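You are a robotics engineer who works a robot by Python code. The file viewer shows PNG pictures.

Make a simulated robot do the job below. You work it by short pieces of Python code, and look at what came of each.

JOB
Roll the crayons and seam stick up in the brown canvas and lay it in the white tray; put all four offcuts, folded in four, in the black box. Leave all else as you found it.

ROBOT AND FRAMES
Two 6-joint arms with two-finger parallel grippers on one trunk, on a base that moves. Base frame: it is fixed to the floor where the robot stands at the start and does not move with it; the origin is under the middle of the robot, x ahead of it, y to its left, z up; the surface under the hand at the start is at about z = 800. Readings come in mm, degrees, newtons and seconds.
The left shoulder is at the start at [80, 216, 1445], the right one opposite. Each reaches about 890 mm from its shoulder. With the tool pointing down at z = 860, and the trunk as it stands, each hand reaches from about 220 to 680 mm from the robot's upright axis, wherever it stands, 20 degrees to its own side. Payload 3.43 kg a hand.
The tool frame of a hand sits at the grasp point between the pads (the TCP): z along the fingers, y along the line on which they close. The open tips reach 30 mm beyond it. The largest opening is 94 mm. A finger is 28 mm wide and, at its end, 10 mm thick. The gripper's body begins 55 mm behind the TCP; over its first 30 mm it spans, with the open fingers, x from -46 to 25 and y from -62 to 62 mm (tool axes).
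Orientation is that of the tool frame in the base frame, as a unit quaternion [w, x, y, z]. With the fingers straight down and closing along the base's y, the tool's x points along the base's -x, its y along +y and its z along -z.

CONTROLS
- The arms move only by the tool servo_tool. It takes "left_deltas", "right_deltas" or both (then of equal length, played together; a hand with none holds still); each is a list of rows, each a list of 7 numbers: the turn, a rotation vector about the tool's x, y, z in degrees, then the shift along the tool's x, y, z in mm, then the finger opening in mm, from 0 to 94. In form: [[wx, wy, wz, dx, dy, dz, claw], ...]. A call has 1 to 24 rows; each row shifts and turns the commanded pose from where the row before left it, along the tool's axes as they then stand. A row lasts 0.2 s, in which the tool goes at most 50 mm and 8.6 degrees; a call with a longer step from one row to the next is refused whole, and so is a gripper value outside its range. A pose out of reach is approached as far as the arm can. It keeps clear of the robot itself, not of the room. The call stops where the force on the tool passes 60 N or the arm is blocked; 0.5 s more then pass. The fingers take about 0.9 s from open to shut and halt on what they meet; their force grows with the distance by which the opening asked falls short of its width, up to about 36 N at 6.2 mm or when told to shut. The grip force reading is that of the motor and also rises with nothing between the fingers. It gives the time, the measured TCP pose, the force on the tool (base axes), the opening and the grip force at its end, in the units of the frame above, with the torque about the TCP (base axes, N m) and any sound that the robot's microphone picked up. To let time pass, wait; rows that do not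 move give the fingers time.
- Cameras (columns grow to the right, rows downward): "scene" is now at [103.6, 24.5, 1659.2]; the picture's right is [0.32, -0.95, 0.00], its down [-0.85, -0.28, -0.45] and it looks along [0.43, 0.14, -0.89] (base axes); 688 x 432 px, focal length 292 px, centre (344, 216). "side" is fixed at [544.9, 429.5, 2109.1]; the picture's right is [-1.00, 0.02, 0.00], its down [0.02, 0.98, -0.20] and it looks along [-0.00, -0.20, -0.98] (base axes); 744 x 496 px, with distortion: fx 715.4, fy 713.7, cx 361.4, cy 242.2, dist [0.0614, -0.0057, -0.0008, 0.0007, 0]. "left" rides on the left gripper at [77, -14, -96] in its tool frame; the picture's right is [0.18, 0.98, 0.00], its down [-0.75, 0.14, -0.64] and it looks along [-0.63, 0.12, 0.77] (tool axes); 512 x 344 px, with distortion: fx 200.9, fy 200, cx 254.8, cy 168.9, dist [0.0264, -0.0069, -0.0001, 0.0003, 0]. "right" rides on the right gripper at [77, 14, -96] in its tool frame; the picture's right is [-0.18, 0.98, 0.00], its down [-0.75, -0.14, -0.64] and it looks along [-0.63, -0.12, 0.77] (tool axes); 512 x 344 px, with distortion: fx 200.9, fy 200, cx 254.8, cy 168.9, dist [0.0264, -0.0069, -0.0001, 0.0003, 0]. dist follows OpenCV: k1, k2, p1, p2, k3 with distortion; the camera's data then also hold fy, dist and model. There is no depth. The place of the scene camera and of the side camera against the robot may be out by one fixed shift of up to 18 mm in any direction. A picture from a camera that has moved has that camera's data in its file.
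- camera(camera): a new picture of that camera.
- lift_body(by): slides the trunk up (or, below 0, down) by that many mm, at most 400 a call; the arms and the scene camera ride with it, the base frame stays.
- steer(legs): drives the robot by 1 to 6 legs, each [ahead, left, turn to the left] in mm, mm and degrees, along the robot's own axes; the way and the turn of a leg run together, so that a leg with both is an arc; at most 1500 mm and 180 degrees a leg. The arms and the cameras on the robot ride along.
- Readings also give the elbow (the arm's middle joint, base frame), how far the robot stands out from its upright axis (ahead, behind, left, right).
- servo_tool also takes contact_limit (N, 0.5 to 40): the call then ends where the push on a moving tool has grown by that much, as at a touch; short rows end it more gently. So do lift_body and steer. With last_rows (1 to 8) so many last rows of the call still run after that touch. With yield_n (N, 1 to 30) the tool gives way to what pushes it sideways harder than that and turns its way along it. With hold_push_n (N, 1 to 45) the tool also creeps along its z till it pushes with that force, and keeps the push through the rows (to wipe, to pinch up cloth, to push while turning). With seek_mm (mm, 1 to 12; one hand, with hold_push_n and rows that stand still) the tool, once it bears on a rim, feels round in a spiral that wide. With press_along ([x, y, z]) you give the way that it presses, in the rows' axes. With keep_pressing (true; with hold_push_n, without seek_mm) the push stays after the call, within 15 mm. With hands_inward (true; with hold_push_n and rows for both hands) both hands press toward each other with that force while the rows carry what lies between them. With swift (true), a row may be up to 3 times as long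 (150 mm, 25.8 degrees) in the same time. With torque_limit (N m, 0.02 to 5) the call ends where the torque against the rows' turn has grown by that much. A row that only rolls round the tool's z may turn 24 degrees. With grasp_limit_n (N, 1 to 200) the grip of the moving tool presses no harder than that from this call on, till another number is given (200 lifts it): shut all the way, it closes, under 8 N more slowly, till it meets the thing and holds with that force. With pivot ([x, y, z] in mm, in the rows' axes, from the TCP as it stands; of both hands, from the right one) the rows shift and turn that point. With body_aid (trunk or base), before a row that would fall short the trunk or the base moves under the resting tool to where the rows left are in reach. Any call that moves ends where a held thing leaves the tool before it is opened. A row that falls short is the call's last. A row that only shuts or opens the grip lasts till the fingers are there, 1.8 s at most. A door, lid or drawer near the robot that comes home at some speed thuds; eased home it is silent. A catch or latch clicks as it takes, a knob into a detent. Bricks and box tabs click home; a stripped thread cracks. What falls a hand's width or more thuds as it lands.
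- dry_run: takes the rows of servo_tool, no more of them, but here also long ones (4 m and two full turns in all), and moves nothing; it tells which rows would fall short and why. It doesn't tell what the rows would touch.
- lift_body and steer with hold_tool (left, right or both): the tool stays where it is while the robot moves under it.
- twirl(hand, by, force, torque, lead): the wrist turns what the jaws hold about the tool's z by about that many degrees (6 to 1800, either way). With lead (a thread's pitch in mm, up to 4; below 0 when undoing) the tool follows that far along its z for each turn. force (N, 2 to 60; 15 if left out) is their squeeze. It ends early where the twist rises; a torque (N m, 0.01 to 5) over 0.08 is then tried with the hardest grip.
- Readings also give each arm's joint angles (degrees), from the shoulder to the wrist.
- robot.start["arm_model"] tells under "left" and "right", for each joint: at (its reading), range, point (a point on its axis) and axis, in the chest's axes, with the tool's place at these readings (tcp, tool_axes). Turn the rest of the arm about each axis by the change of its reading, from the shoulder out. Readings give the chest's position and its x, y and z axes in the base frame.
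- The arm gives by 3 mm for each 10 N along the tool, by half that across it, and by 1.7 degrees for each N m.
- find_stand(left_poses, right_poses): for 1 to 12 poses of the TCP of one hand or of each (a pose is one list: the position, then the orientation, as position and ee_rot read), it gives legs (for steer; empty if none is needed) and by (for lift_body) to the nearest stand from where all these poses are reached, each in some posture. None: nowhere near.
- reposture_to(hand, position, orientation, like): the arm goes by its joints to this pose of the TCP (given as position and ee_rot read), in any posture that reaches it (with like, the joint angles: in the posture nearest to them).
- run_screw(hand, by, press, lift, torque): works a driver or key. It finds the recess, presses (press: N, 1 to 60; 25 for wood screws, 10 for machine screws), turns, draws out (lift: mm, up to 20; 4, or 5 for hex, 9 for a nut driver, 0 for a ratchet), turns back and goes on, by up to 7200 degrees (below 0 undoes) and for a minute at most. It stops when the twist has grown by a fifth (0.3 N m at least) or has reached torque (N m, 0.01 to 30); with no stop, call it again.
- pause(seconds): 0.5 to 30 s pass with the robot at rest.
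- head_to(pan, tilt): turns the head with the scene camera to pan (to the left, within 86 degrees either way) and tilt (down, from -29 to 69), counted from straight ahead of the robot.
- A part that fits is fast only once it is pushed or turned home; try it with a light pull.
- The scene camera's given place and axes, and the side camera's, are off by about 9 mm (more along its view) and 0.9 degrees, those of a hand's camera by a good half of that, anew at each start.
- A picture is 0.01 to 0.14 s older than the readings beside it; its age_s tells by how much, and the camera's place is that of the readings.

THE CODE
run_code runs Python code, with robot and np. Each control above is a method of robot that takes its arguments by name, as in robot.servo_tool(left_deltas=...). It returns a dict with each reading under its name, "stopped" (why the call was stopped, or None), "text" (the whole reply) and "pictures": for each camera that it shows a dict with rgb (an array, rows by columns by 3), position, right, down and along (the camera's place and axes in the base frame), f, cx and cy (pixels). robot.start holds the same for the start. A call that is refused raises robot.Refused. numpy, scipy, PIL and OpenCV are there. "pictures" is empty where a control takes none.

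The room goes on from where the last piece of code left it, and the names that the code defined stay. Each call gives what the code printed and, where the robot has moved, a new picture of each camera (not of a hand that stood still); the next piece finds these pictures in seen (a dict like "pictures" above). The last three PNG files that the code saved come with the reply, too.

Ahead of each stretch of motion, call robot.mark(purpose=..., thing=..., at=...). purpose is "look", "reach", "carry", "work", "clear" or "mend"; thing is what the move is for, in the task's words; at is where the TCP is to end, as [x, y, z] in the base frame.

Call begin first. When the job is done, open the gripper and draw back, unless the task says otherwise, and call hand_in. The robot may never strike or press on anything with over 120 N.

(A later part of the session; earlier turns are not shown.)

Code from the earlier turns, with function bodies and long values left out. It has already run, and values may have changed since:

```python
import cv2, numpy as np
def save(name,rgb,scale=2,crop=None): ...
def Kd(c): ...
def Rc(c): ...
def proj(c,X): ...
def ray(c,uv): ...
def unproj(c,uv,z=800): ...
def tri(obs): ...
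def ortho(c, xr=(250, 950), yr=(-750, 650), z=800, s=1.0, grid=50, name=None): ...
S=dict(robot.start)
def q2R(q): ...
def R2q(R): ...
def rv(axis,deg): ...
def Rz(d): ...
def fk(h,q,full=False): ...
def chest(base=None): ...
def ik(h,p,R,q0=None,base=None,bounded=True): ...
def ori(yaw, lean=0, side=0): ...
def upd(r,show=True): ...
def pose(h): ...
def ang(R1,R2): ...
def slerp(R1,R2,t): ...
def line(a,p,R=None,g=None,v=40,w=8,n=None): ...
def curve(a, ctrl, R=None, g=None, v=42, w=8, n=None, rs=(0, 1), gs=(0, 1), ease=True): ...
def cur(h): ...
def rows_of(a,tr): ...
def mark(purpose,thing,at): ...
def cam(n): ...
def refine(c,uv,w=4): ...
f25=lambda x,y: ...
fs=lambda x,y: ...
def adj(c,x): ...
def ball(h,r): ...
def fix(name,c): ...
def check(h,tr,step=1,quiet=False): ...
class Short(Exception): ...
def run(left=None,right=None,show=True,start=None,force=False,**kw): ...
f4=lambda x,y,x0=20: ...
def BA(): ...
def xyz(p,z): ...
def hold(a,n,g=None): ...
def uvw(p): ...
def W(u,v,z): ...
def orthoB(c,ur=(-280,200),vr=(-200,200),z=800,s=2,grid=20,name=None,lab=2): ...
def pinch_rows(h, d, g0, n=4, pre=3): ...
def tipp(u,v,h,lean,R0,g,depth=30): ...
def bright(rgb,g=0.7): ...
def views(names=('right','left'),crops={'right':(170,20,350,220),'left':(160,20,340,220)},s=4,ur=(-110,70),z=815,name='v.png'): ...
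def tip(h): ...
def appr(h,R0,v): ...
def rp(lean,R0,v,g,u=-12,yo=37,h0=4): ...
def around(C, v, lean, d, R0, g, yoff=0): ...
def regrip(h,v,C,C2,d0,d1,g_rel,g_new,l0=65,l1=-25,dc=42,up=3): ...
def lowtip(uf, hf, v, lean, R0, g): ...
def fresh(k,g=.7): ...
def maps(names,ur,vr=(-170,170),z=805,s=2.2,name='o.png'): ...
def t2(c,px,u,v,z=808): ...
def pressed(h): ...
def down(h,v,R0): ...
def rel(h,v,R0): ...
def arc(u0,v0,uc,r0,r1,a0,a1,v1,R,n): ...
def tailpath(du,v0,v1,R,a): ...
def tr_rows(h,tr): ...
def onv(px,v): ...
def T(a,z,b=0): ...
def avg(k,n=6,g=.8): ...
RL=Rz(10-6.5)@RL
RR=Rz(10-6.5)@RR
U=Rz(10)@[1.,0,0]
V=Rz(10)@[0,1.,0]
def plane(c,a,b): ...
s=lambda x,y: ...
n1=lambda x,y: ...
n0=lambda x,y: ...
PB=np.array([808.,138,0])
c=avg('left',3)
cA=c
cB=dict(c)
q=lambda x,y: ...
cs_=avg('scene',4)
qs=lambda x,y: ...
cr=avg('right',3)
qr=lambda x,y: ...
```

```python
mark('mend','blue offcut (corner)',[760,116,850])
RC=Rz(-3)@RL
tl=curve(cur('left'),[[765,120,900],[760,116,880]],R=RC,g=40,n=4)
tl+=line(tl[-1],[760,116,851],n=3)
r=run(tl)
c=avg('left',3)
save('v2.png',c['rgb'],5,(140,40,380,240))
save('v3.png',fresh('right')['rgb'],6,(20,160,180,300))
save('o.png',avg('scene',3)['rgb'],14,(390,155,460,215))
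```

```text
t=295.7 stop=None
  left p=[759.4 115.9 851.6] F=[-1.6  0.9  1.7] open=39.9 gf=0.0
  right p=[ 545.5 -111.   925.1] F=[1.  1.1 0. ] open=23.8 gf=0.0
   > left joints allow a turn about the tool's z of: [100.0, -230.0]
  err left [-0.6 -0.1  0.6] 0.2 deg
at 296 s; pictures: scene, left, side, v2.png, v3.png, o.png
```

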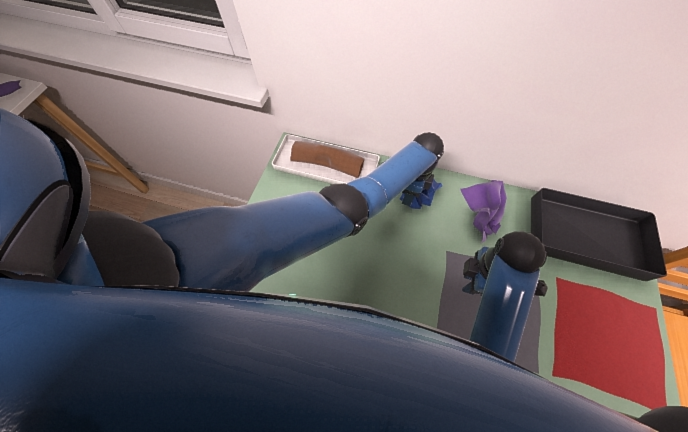

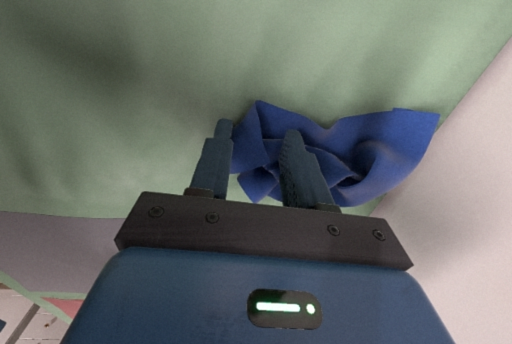

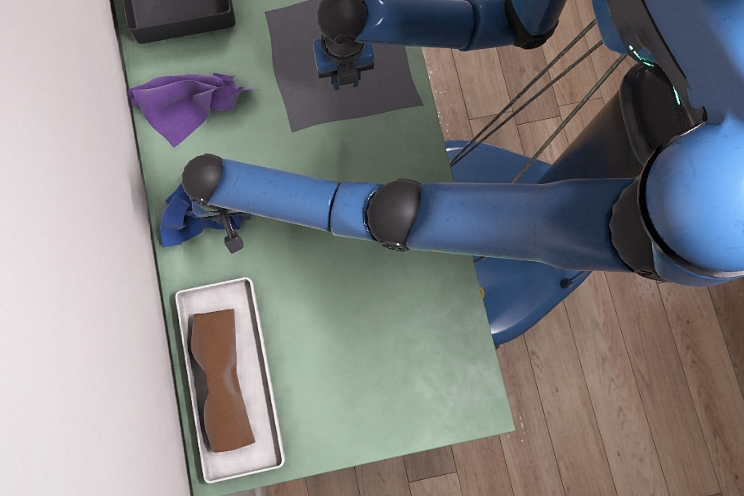

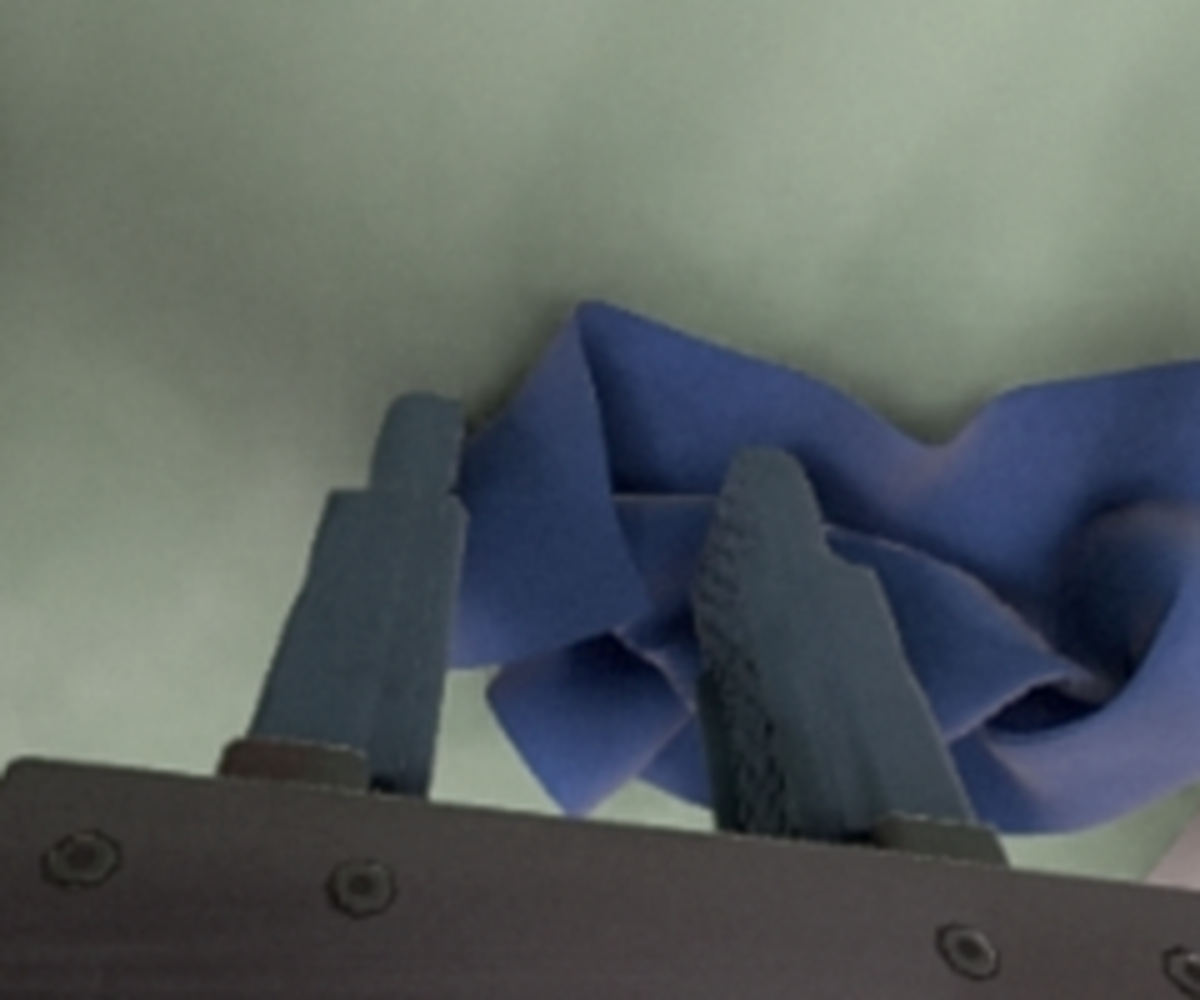

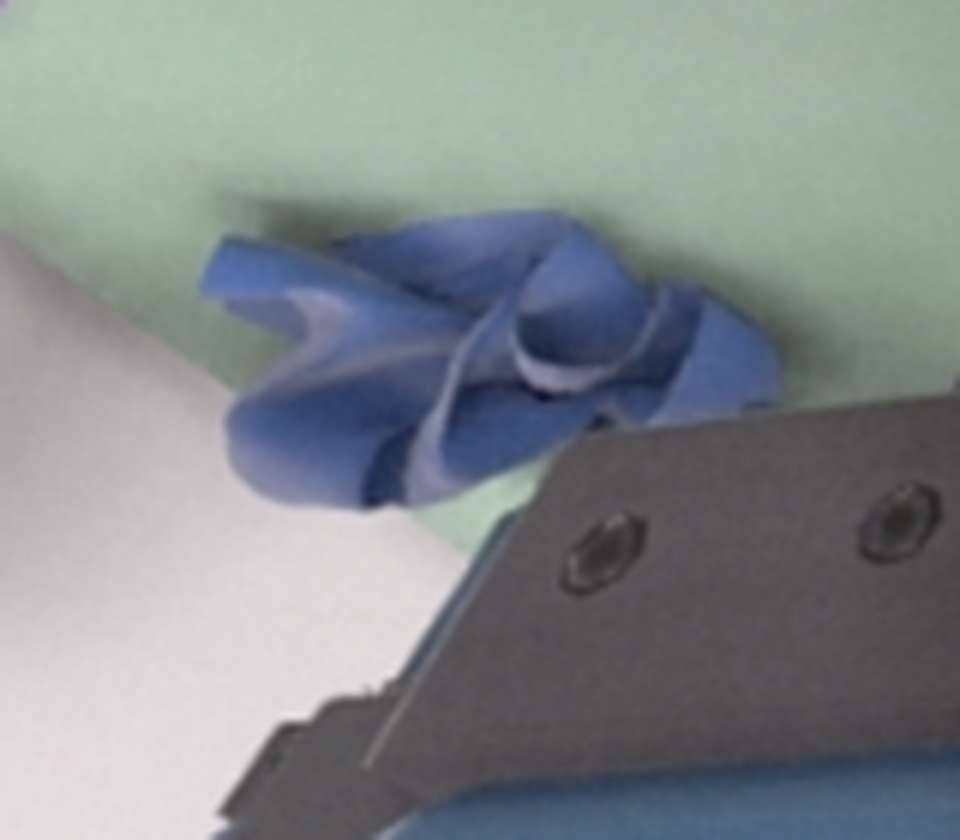

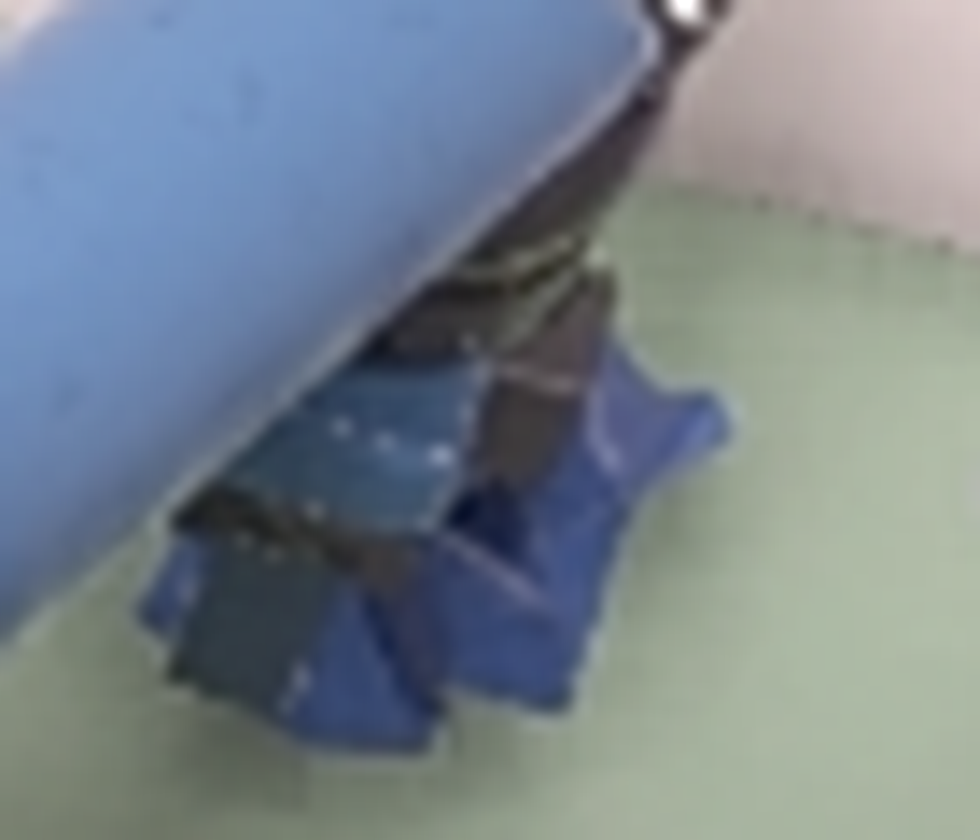

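```python
print([unproj(c,q(650,612),z)[0] for z in (830,836,842)])
a=cur('left');d=RC[:,1]*np.sign(RC[:,1]@U)
tl=[(a[0]+d*s_,RC,g) for s_,g in((0,28),(3,16),(7,4),(10,0),(10,0),(10,0),(10,0))]
r=run(tl)
if S['left_opening']>0.2:
    mark('work','blue offcut (shake out)',W(520,-70,1150))
    run(line(cur('left'),cur('left')[0]+[-8,0,60],n=3))
c=avg('left',3)
save('v2.png',c['rgb'],5,(140,40,380,240))
save('v3.png',fresh('right')['rgb'],6,(20,160,180,300))
```

```text
[array([772.4, 106. , 830. ]), array([770.4, 110.2, 836. ]), array([768.4, 114.5, 842. ])]
t=297.4 stop=None
  left p=[769.5 117.3 851.9] F=[-1.   1.5 -0.1] open=1.7 gf=36.1
  right p=[ 545.5 -111.   925.2] F=[ 0.9  1.  -0.1] open=23.8 gf=0.1
   > left joints allow a turn about the tool's z of: [100.0, -240.0]
  err left [0.2 0.2 0.3] 0.2 deg
t=298.4 stop=None
  left p=[760.7 117.  911.6] F=[-0.8 -0.1 -0.3] open=1.7 gf=36.5
  right p=[ 545.5 -111.   925.2] F=[1.6 0.6 0.2] open=23.8 gf=0.1
   > left joints allow a turn about the tool's z of: [100.0, -230.0]
  err left [-0.8 -0.3 -0.3] 0.0 deg
at 299 s; pictures: scene, left, side, v2.png, v3.png
```

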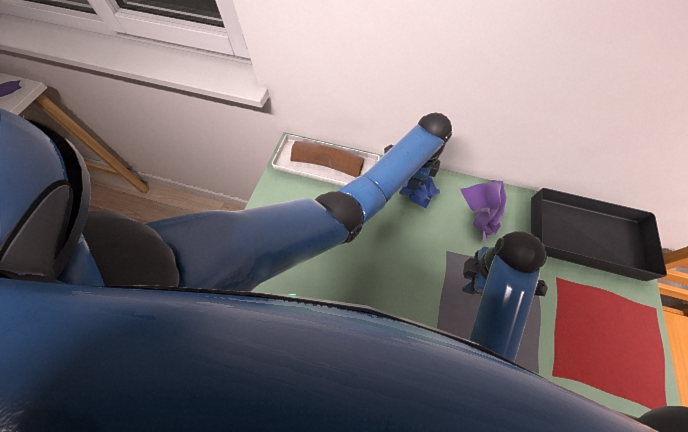

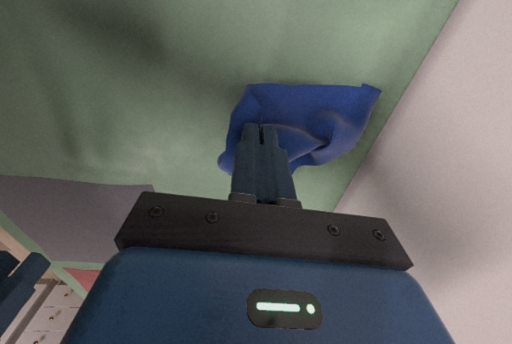

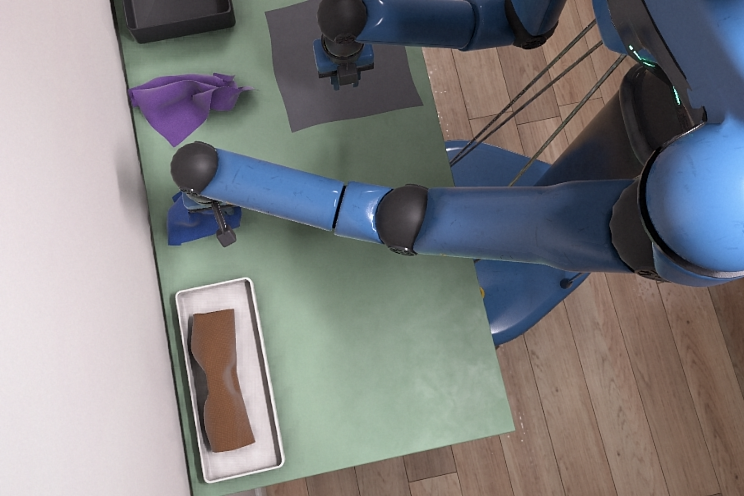

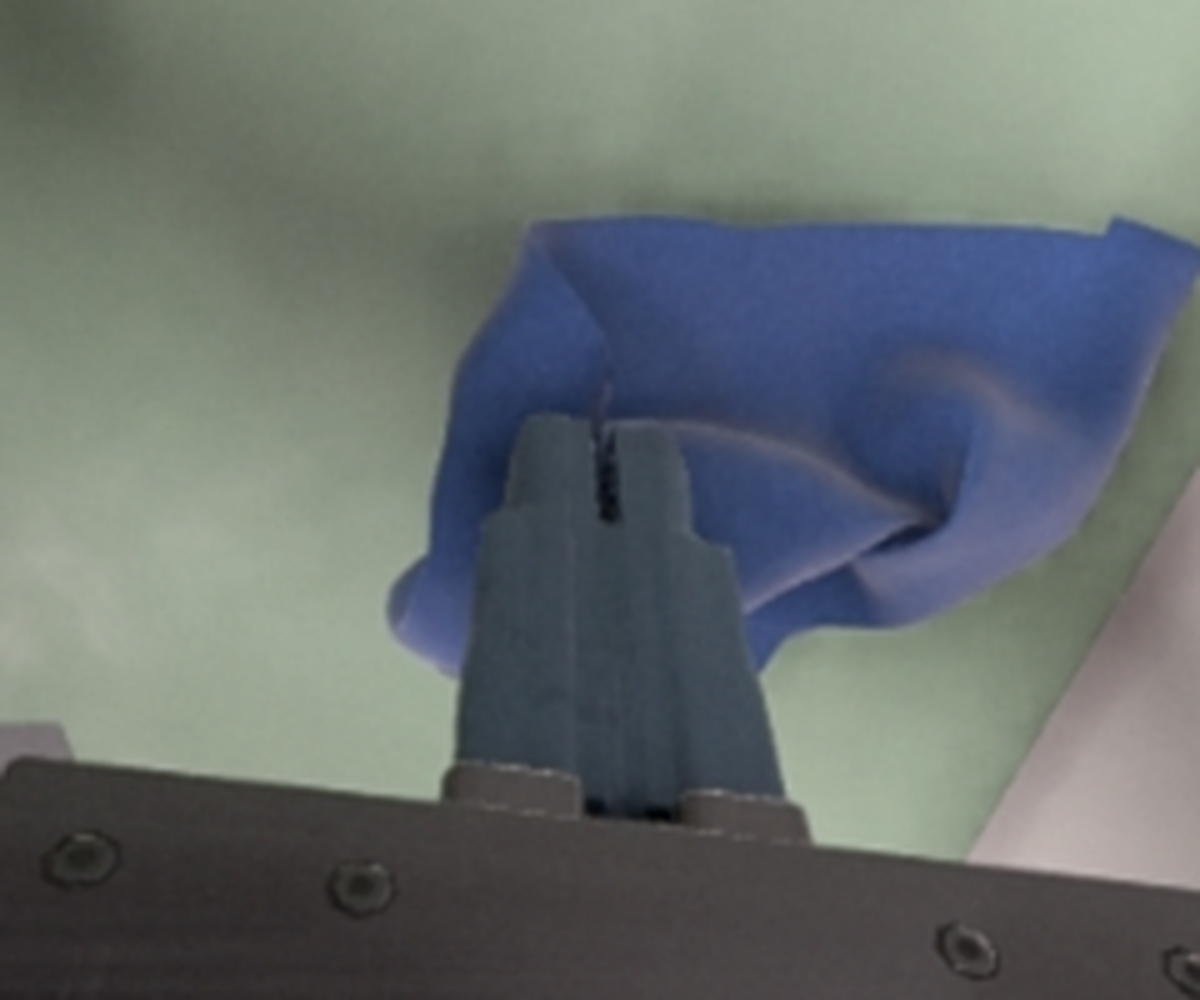

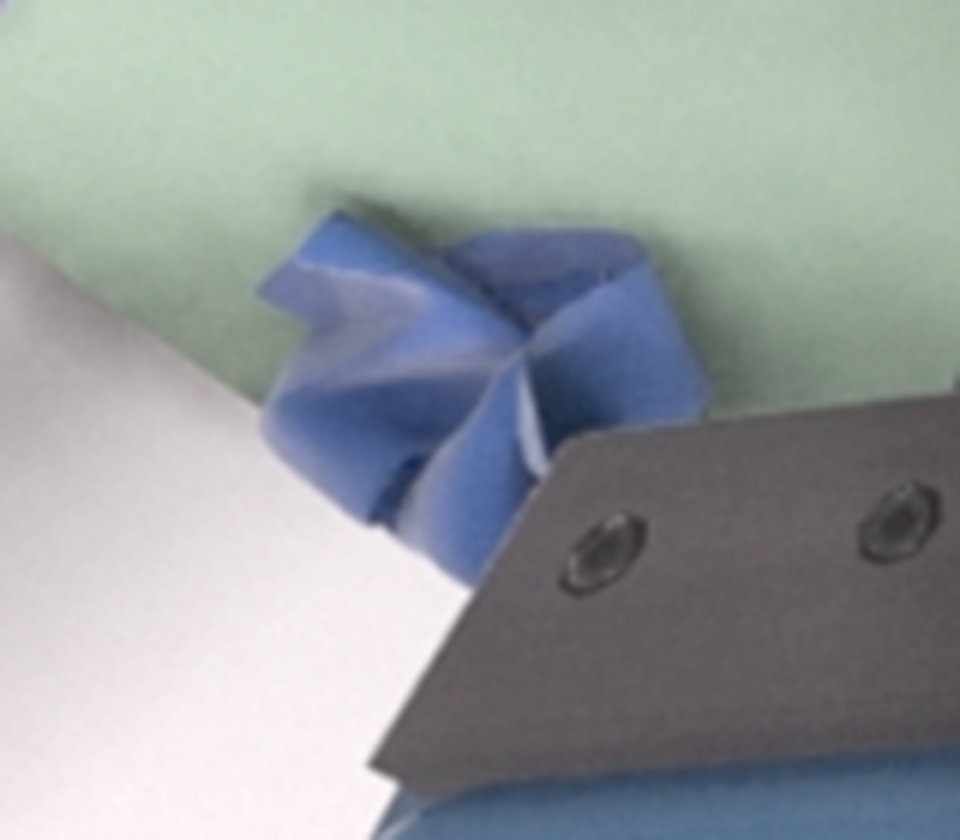

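```python
RH=rv(V,-48)@RL
tl=curve(cur('left'),[W(590,-40,1080),W(470,-20,1130)],R=RH,v=36,rs=(0.05,1))
r=run(tl)
c=avg('left',3)
save('v2.png',c['rgb'],2.5)
save('v3.png',avg('scene',3)['rgb'],6,(320,100,480,260))
save('o.png',avg('side',3)['rgb'],5,(150,100,400,300))
```

```text
t=301.1 stop=None
  left p=[ 633.8  116.  1130.6] F=[0.1 0.8 2. ] open=1.7 gf=36.1
  right p=[ 545.6 -110.9  925.2] F=[ 2.2  0.7 -0.5] open=23.8 gf=0.0
   > left joints allow a turn about the tool's z of: [110.0, -230.0]
  err left [0.5 0.1 0.6] 0.2 deg
at 303 s; pictures: scene, left, side, v2.png, v3.png, o.png
```

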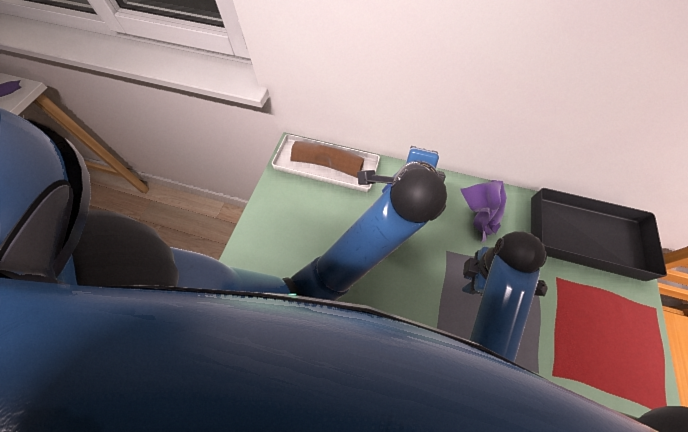

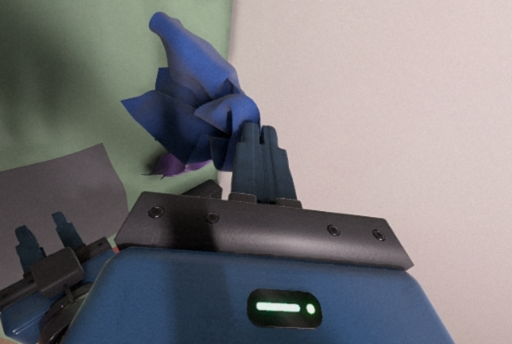

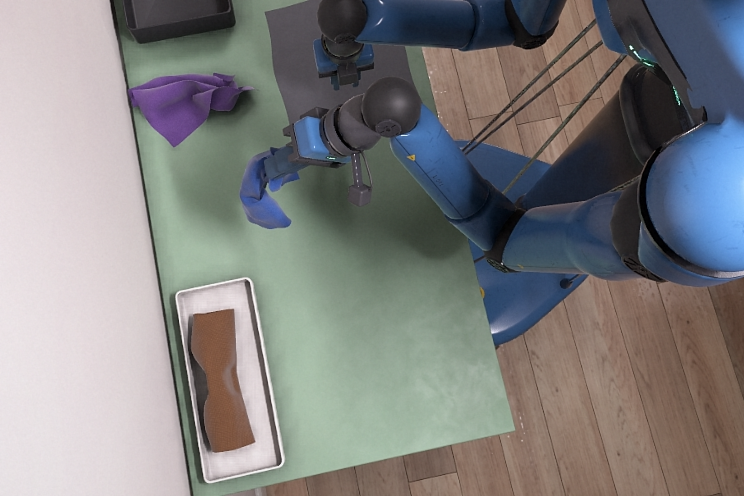

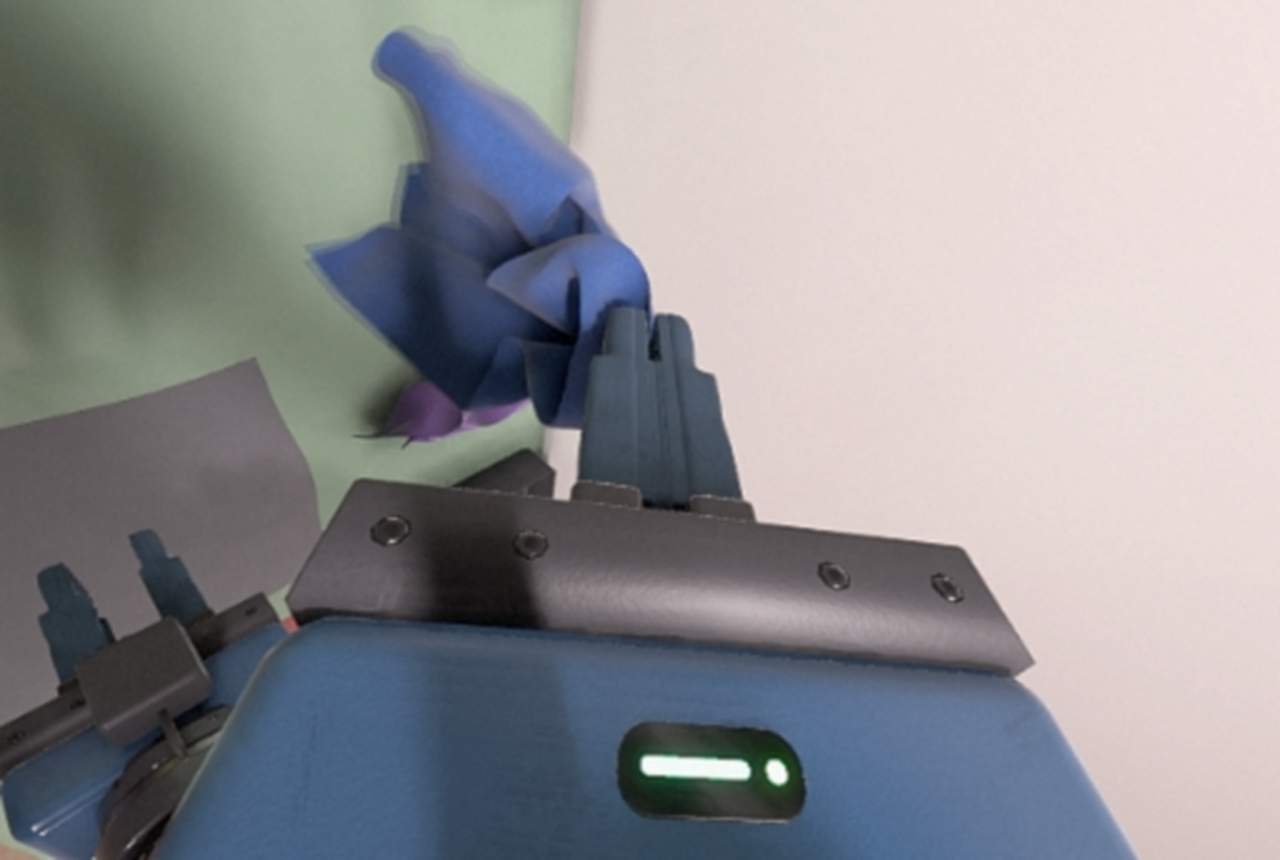

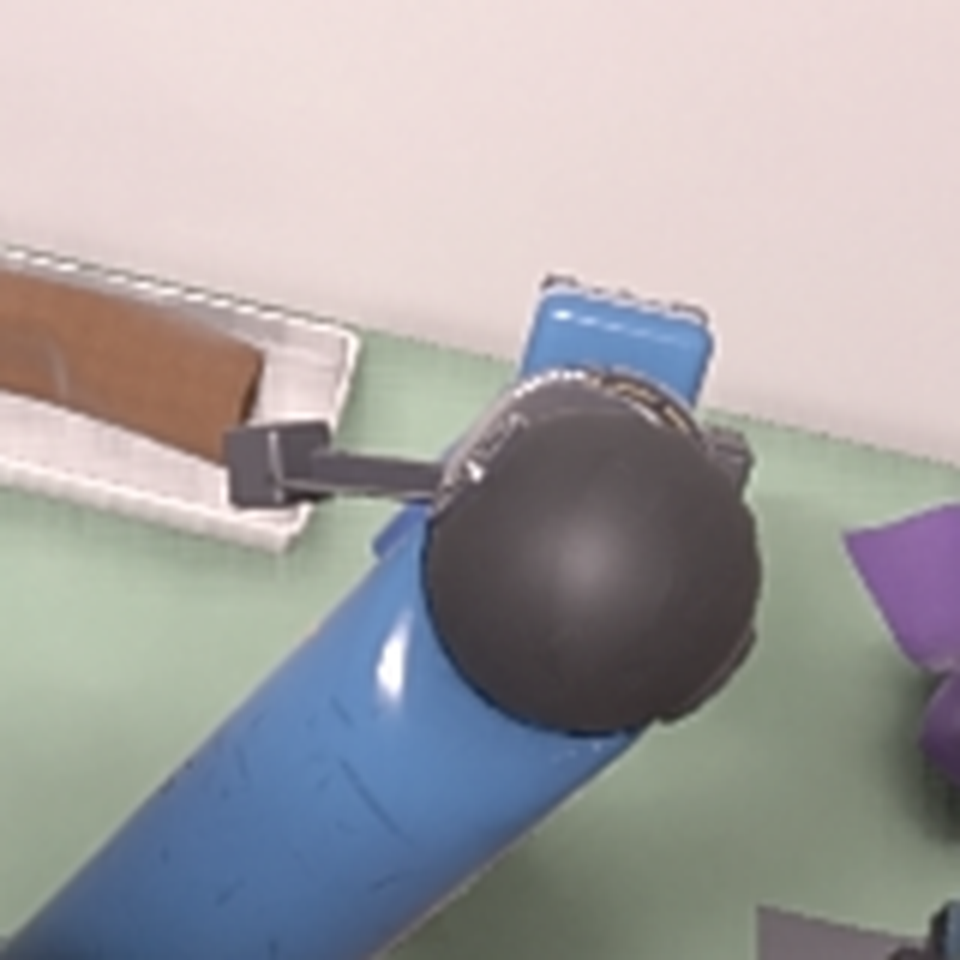

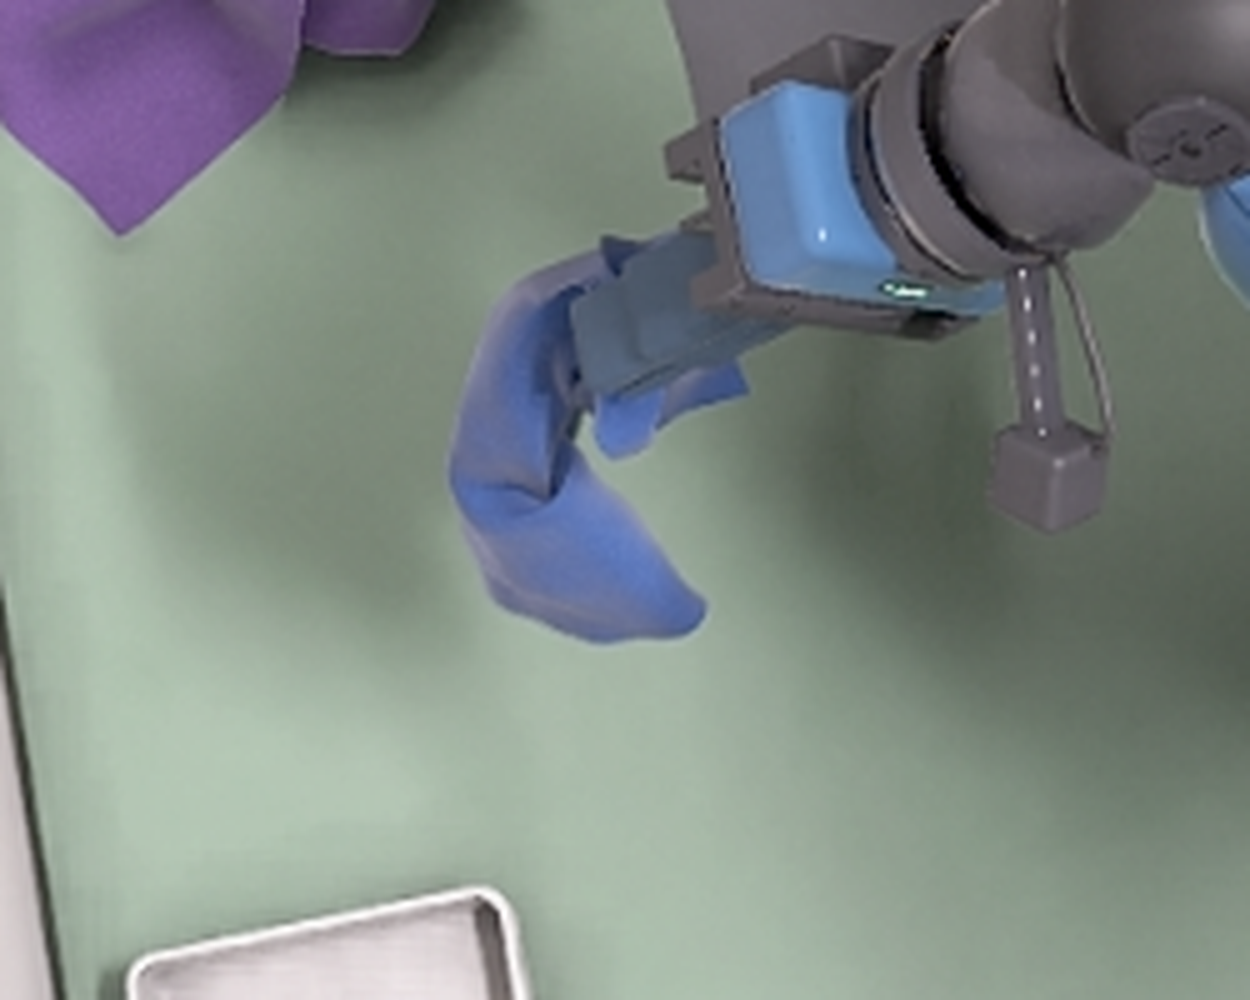

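```python
cl=avg('left',4);cs_=avg('side',4)
save('v2.png',cl['rgb'],6,(100,0,290,190))
save('v3.png',cs_['rgb'],14,(232,138,312,236))
```

```text
at 307 s; pictures: v2.png, v3.png
```

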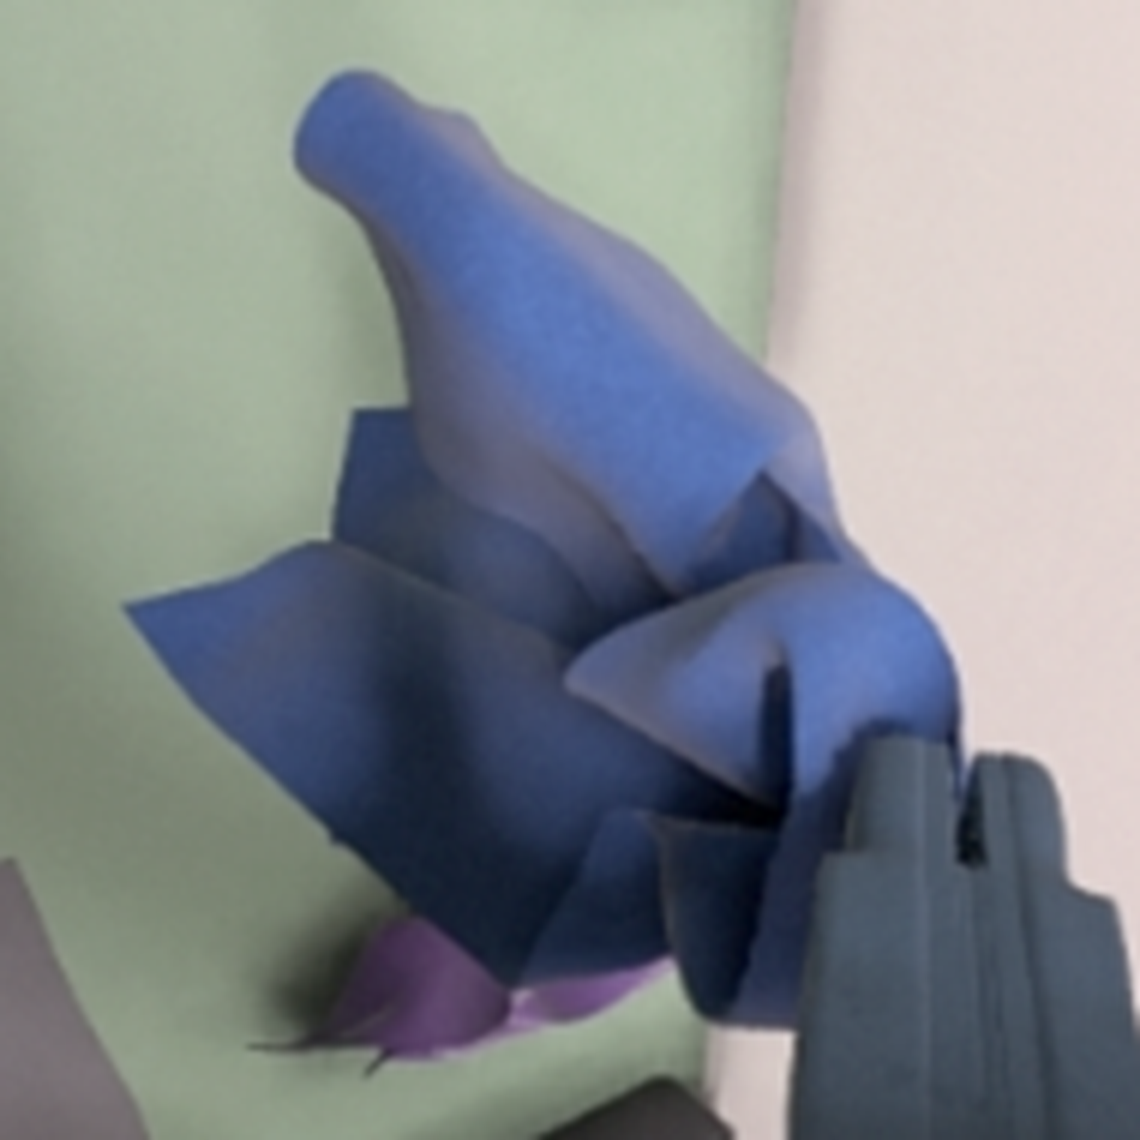

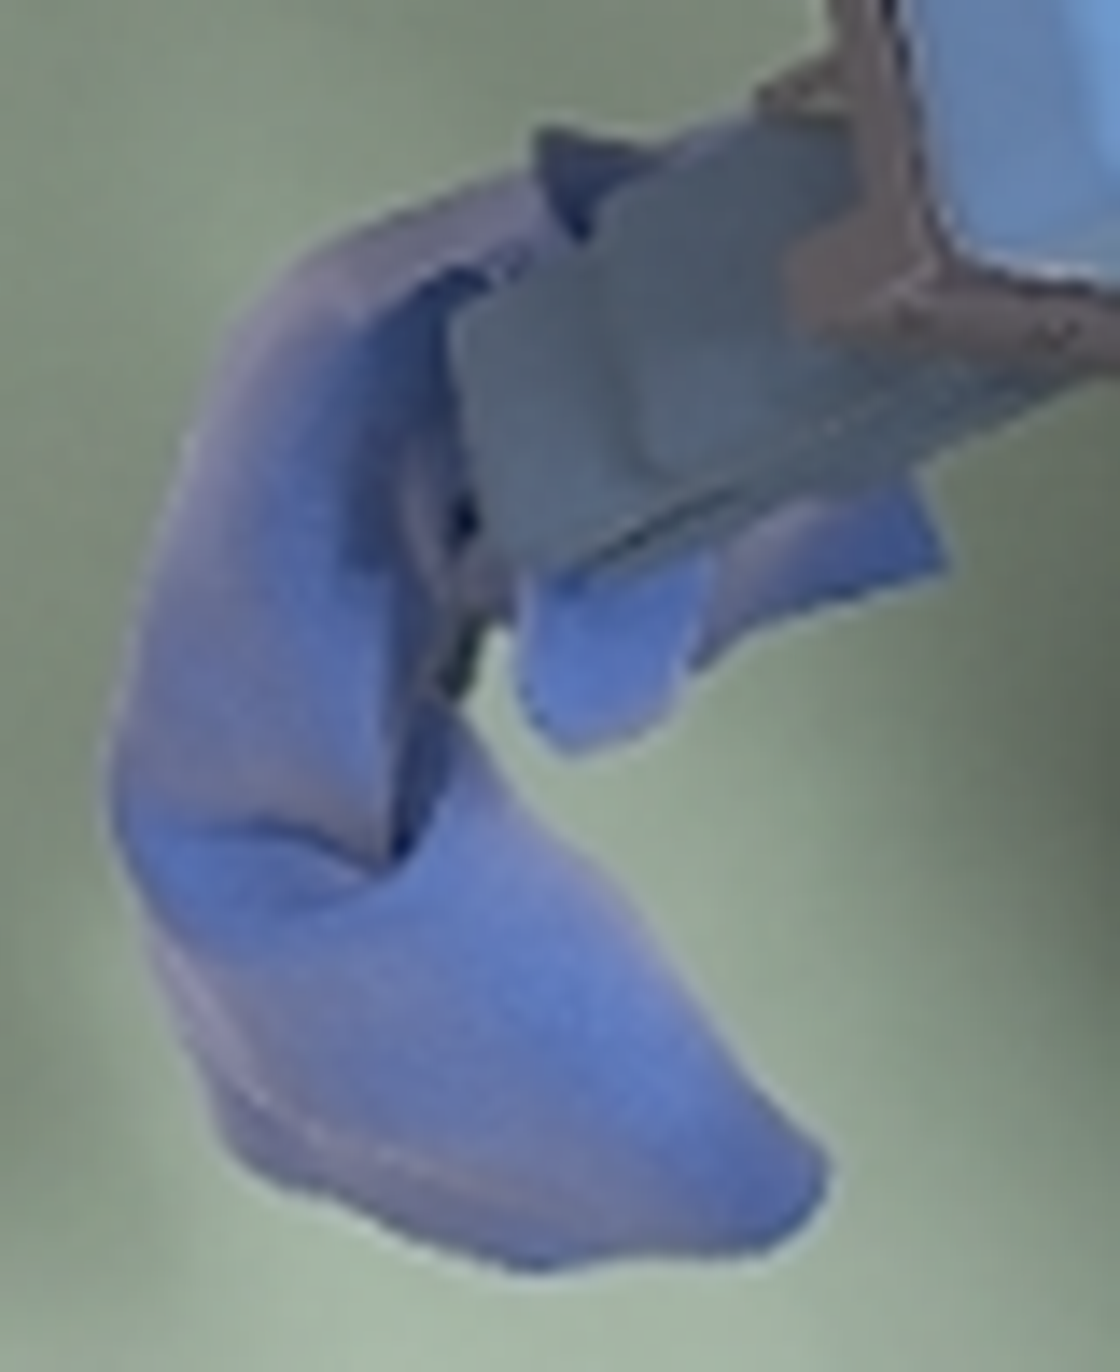

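```python
ql=lambda x,y:(100+x/6-.5,y/6-.5);qs=lambda x,y:(232+x/14-.5,138+y/14-.5)
for n_,a,b in[('corner',(122,607),(950,572)),('edge bump',(315,540),(695,672)),('lobe',(310,100),(800,1230)),('loop',(565,685),(600,750)),('pleat',(765,470),(395,870)),('right pt',(515,990),(540,128))]:
    X,e=tri([(cl,ql(*a)),(cs_,qs(*b))]);print(n_,uvw(X)[0],e)
print(tip('left'),tip('right'))
print([uvw(unproj(cl,ql(352,408),z))[0] for z in (880,920,960)])
```

```text
corner [457.3 -47.4 947. ] [array([ 0. , -0.2]), array([ 0. , -0.1])]
edge bump [489.9 -37.7 954.2] [array([-0. ,  0.9]), array([-0. ,  0.6])]
lobe [489.1  35.4 972.8] [array([-0.6, -1.4]), array([-0.2, -0.6])]
loop [ 493.1  -19.4 1031.7] [array([  2.6, -12.3]), array([ 1.7, -7.2])]
pleat [ 522.1    2.8 1039.8] [array([ 0. , -0.5]), array([-0. , -0.3])]
right pt [ 486.5  -89.2 1026.8] [array([ 3.2, -5.7]), array([ 2.6, -3.9])]
[492.7 -20.  310.5] [ 344.2 -228.3   95.2]
[array([538.8, -38.2, 880. ]), array([518., -25., 920.]), array([497.1, -11.7, 960. ])]
at 307 s; pictures: none, as the robot has not moved
```

```python
RRb=Rz(-90)@RR   # camera toward the robot, closing along V
RLb=Rz(90)@RL
Rg=Rz(12)@rv(V,-72)@RRb
tipT=W(483,-47,959);pg=tipT-30*Rg[:,2]
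pre=pg-55*Rg[:,2]
mark('reach','blue offcut (hanging corner)',pg)
tr_=curve(cur('right'),[W(350,-140,985),pre],R=Rg,g=44,w=8.3)
check('right',tr_);print(robot.dry_run(right_deltas=rows_of(cur('right'),tr_))['text'])
```

```text
check right n 13 err 0.0 jump 24 end [-40.4 -28.7 122.4 -50.2 -34.7  53.7] J6min -110 J4min 122
every row is in reach
at 308 s; pictures: scene, side
```

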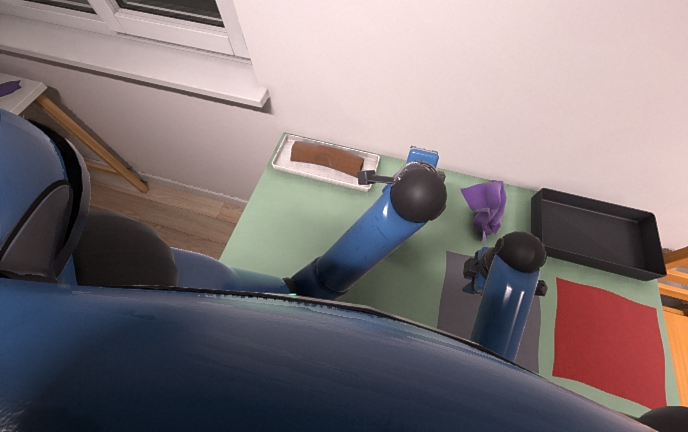

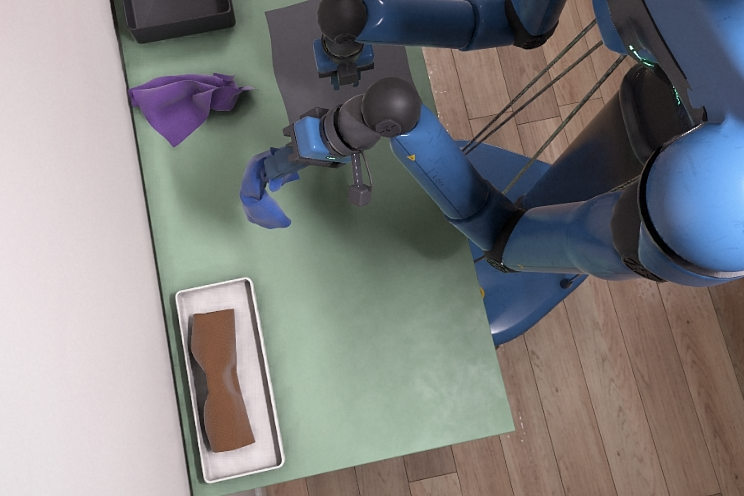

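```python
r=run(right=tr_)
cl=avg('left',2);cr=avg('right',2)
save('v2.png',cl['rgb'],4,(0,0,320,220))
save('v3.png',cr['rgb'],5,(150,20,380,230))
print(proj(cr,[W(457.3,-47.4,947),tipT]))
```

```text
t=313.8 stop=None
  left p=[ 633.8  116.  1130.5] F=[-0.8  1.1  0.9] open=1.7 gf=36.2
  right p=[575.6  61.7 985.7] F=[-3.   0.2 -2.2] open=43.7 gf=0.1
   > right joints allow a turn about the tool's z of: [120.0, -220.0]
  err right [-0.3  0.4  0.4] 0.3 deg
[[254.7 100. ]
 [253.4 112.2]]
at 314 s; pictures: scene, right, side, v2.png, v3.png
```

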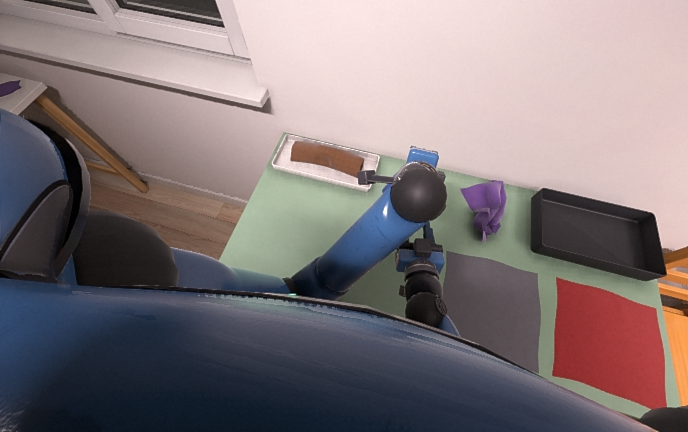

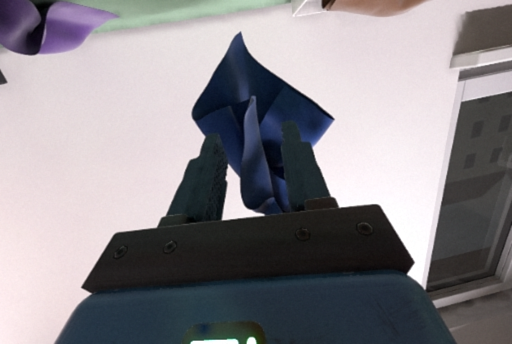

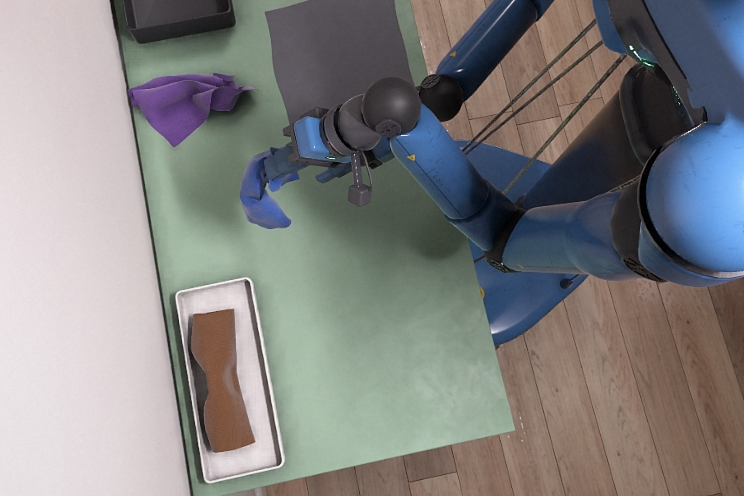

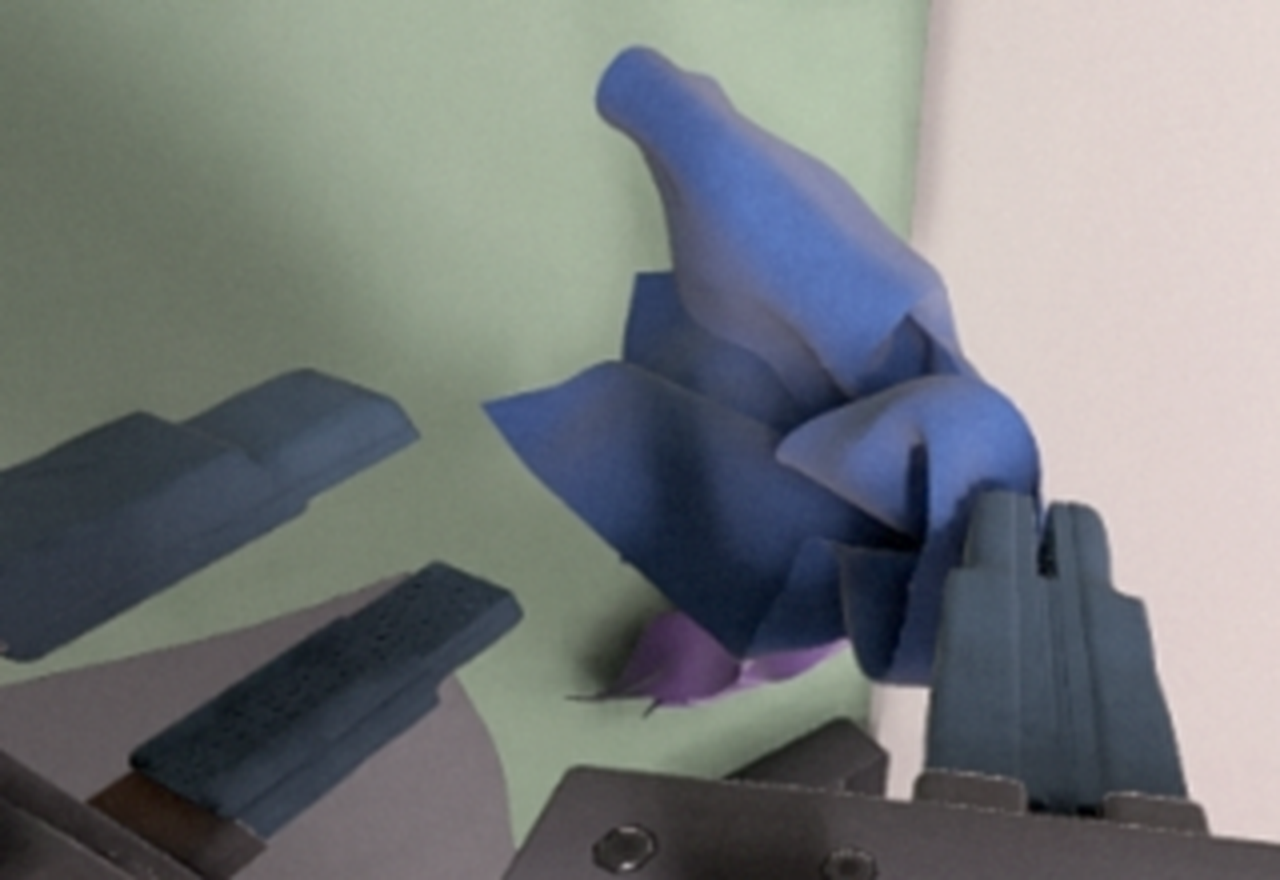

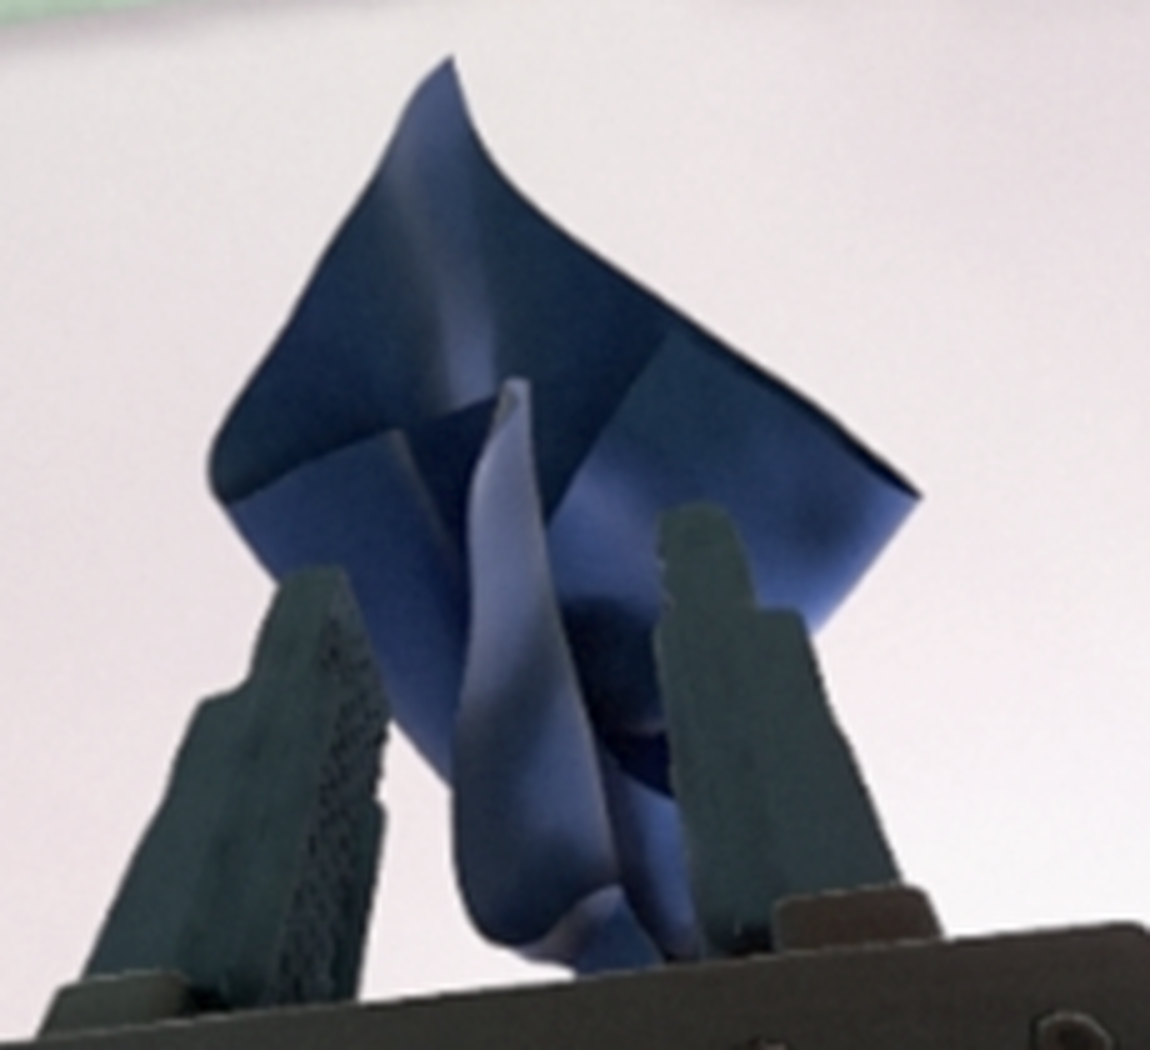

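```python
tr_=line(cur('right'),pg+[0,0,-3],n=3)
tr_+=hold(tr_[-1],6,0)
r=run(right=tr_,grasp_limit_n=200)
cl=avg('left',2);cr=avg('right',2)
save('v2.png',cl['rgb'],4,(0,0,320,220))
save('v3.png',cr['rgb'],5,(150,20,380,230))
```

```text
t=320.4 stop=None
  left p=[ 633.8  115.9 1130.5] F=[-1.2  1.4  1.6] open=1.7 gf=36.4
  right p=[624.4  80.9 964.6] F=[-1.7  1.7 -1.2] open=4.0 gf=36.1
   > right joints allow a turn about the tool's z of: [120.0, -220.0]
  err right [ 0.   0.  -0.7] 0.6 deg
at 321 s; pictures: scene, right, side, v2.png, v3.png
```

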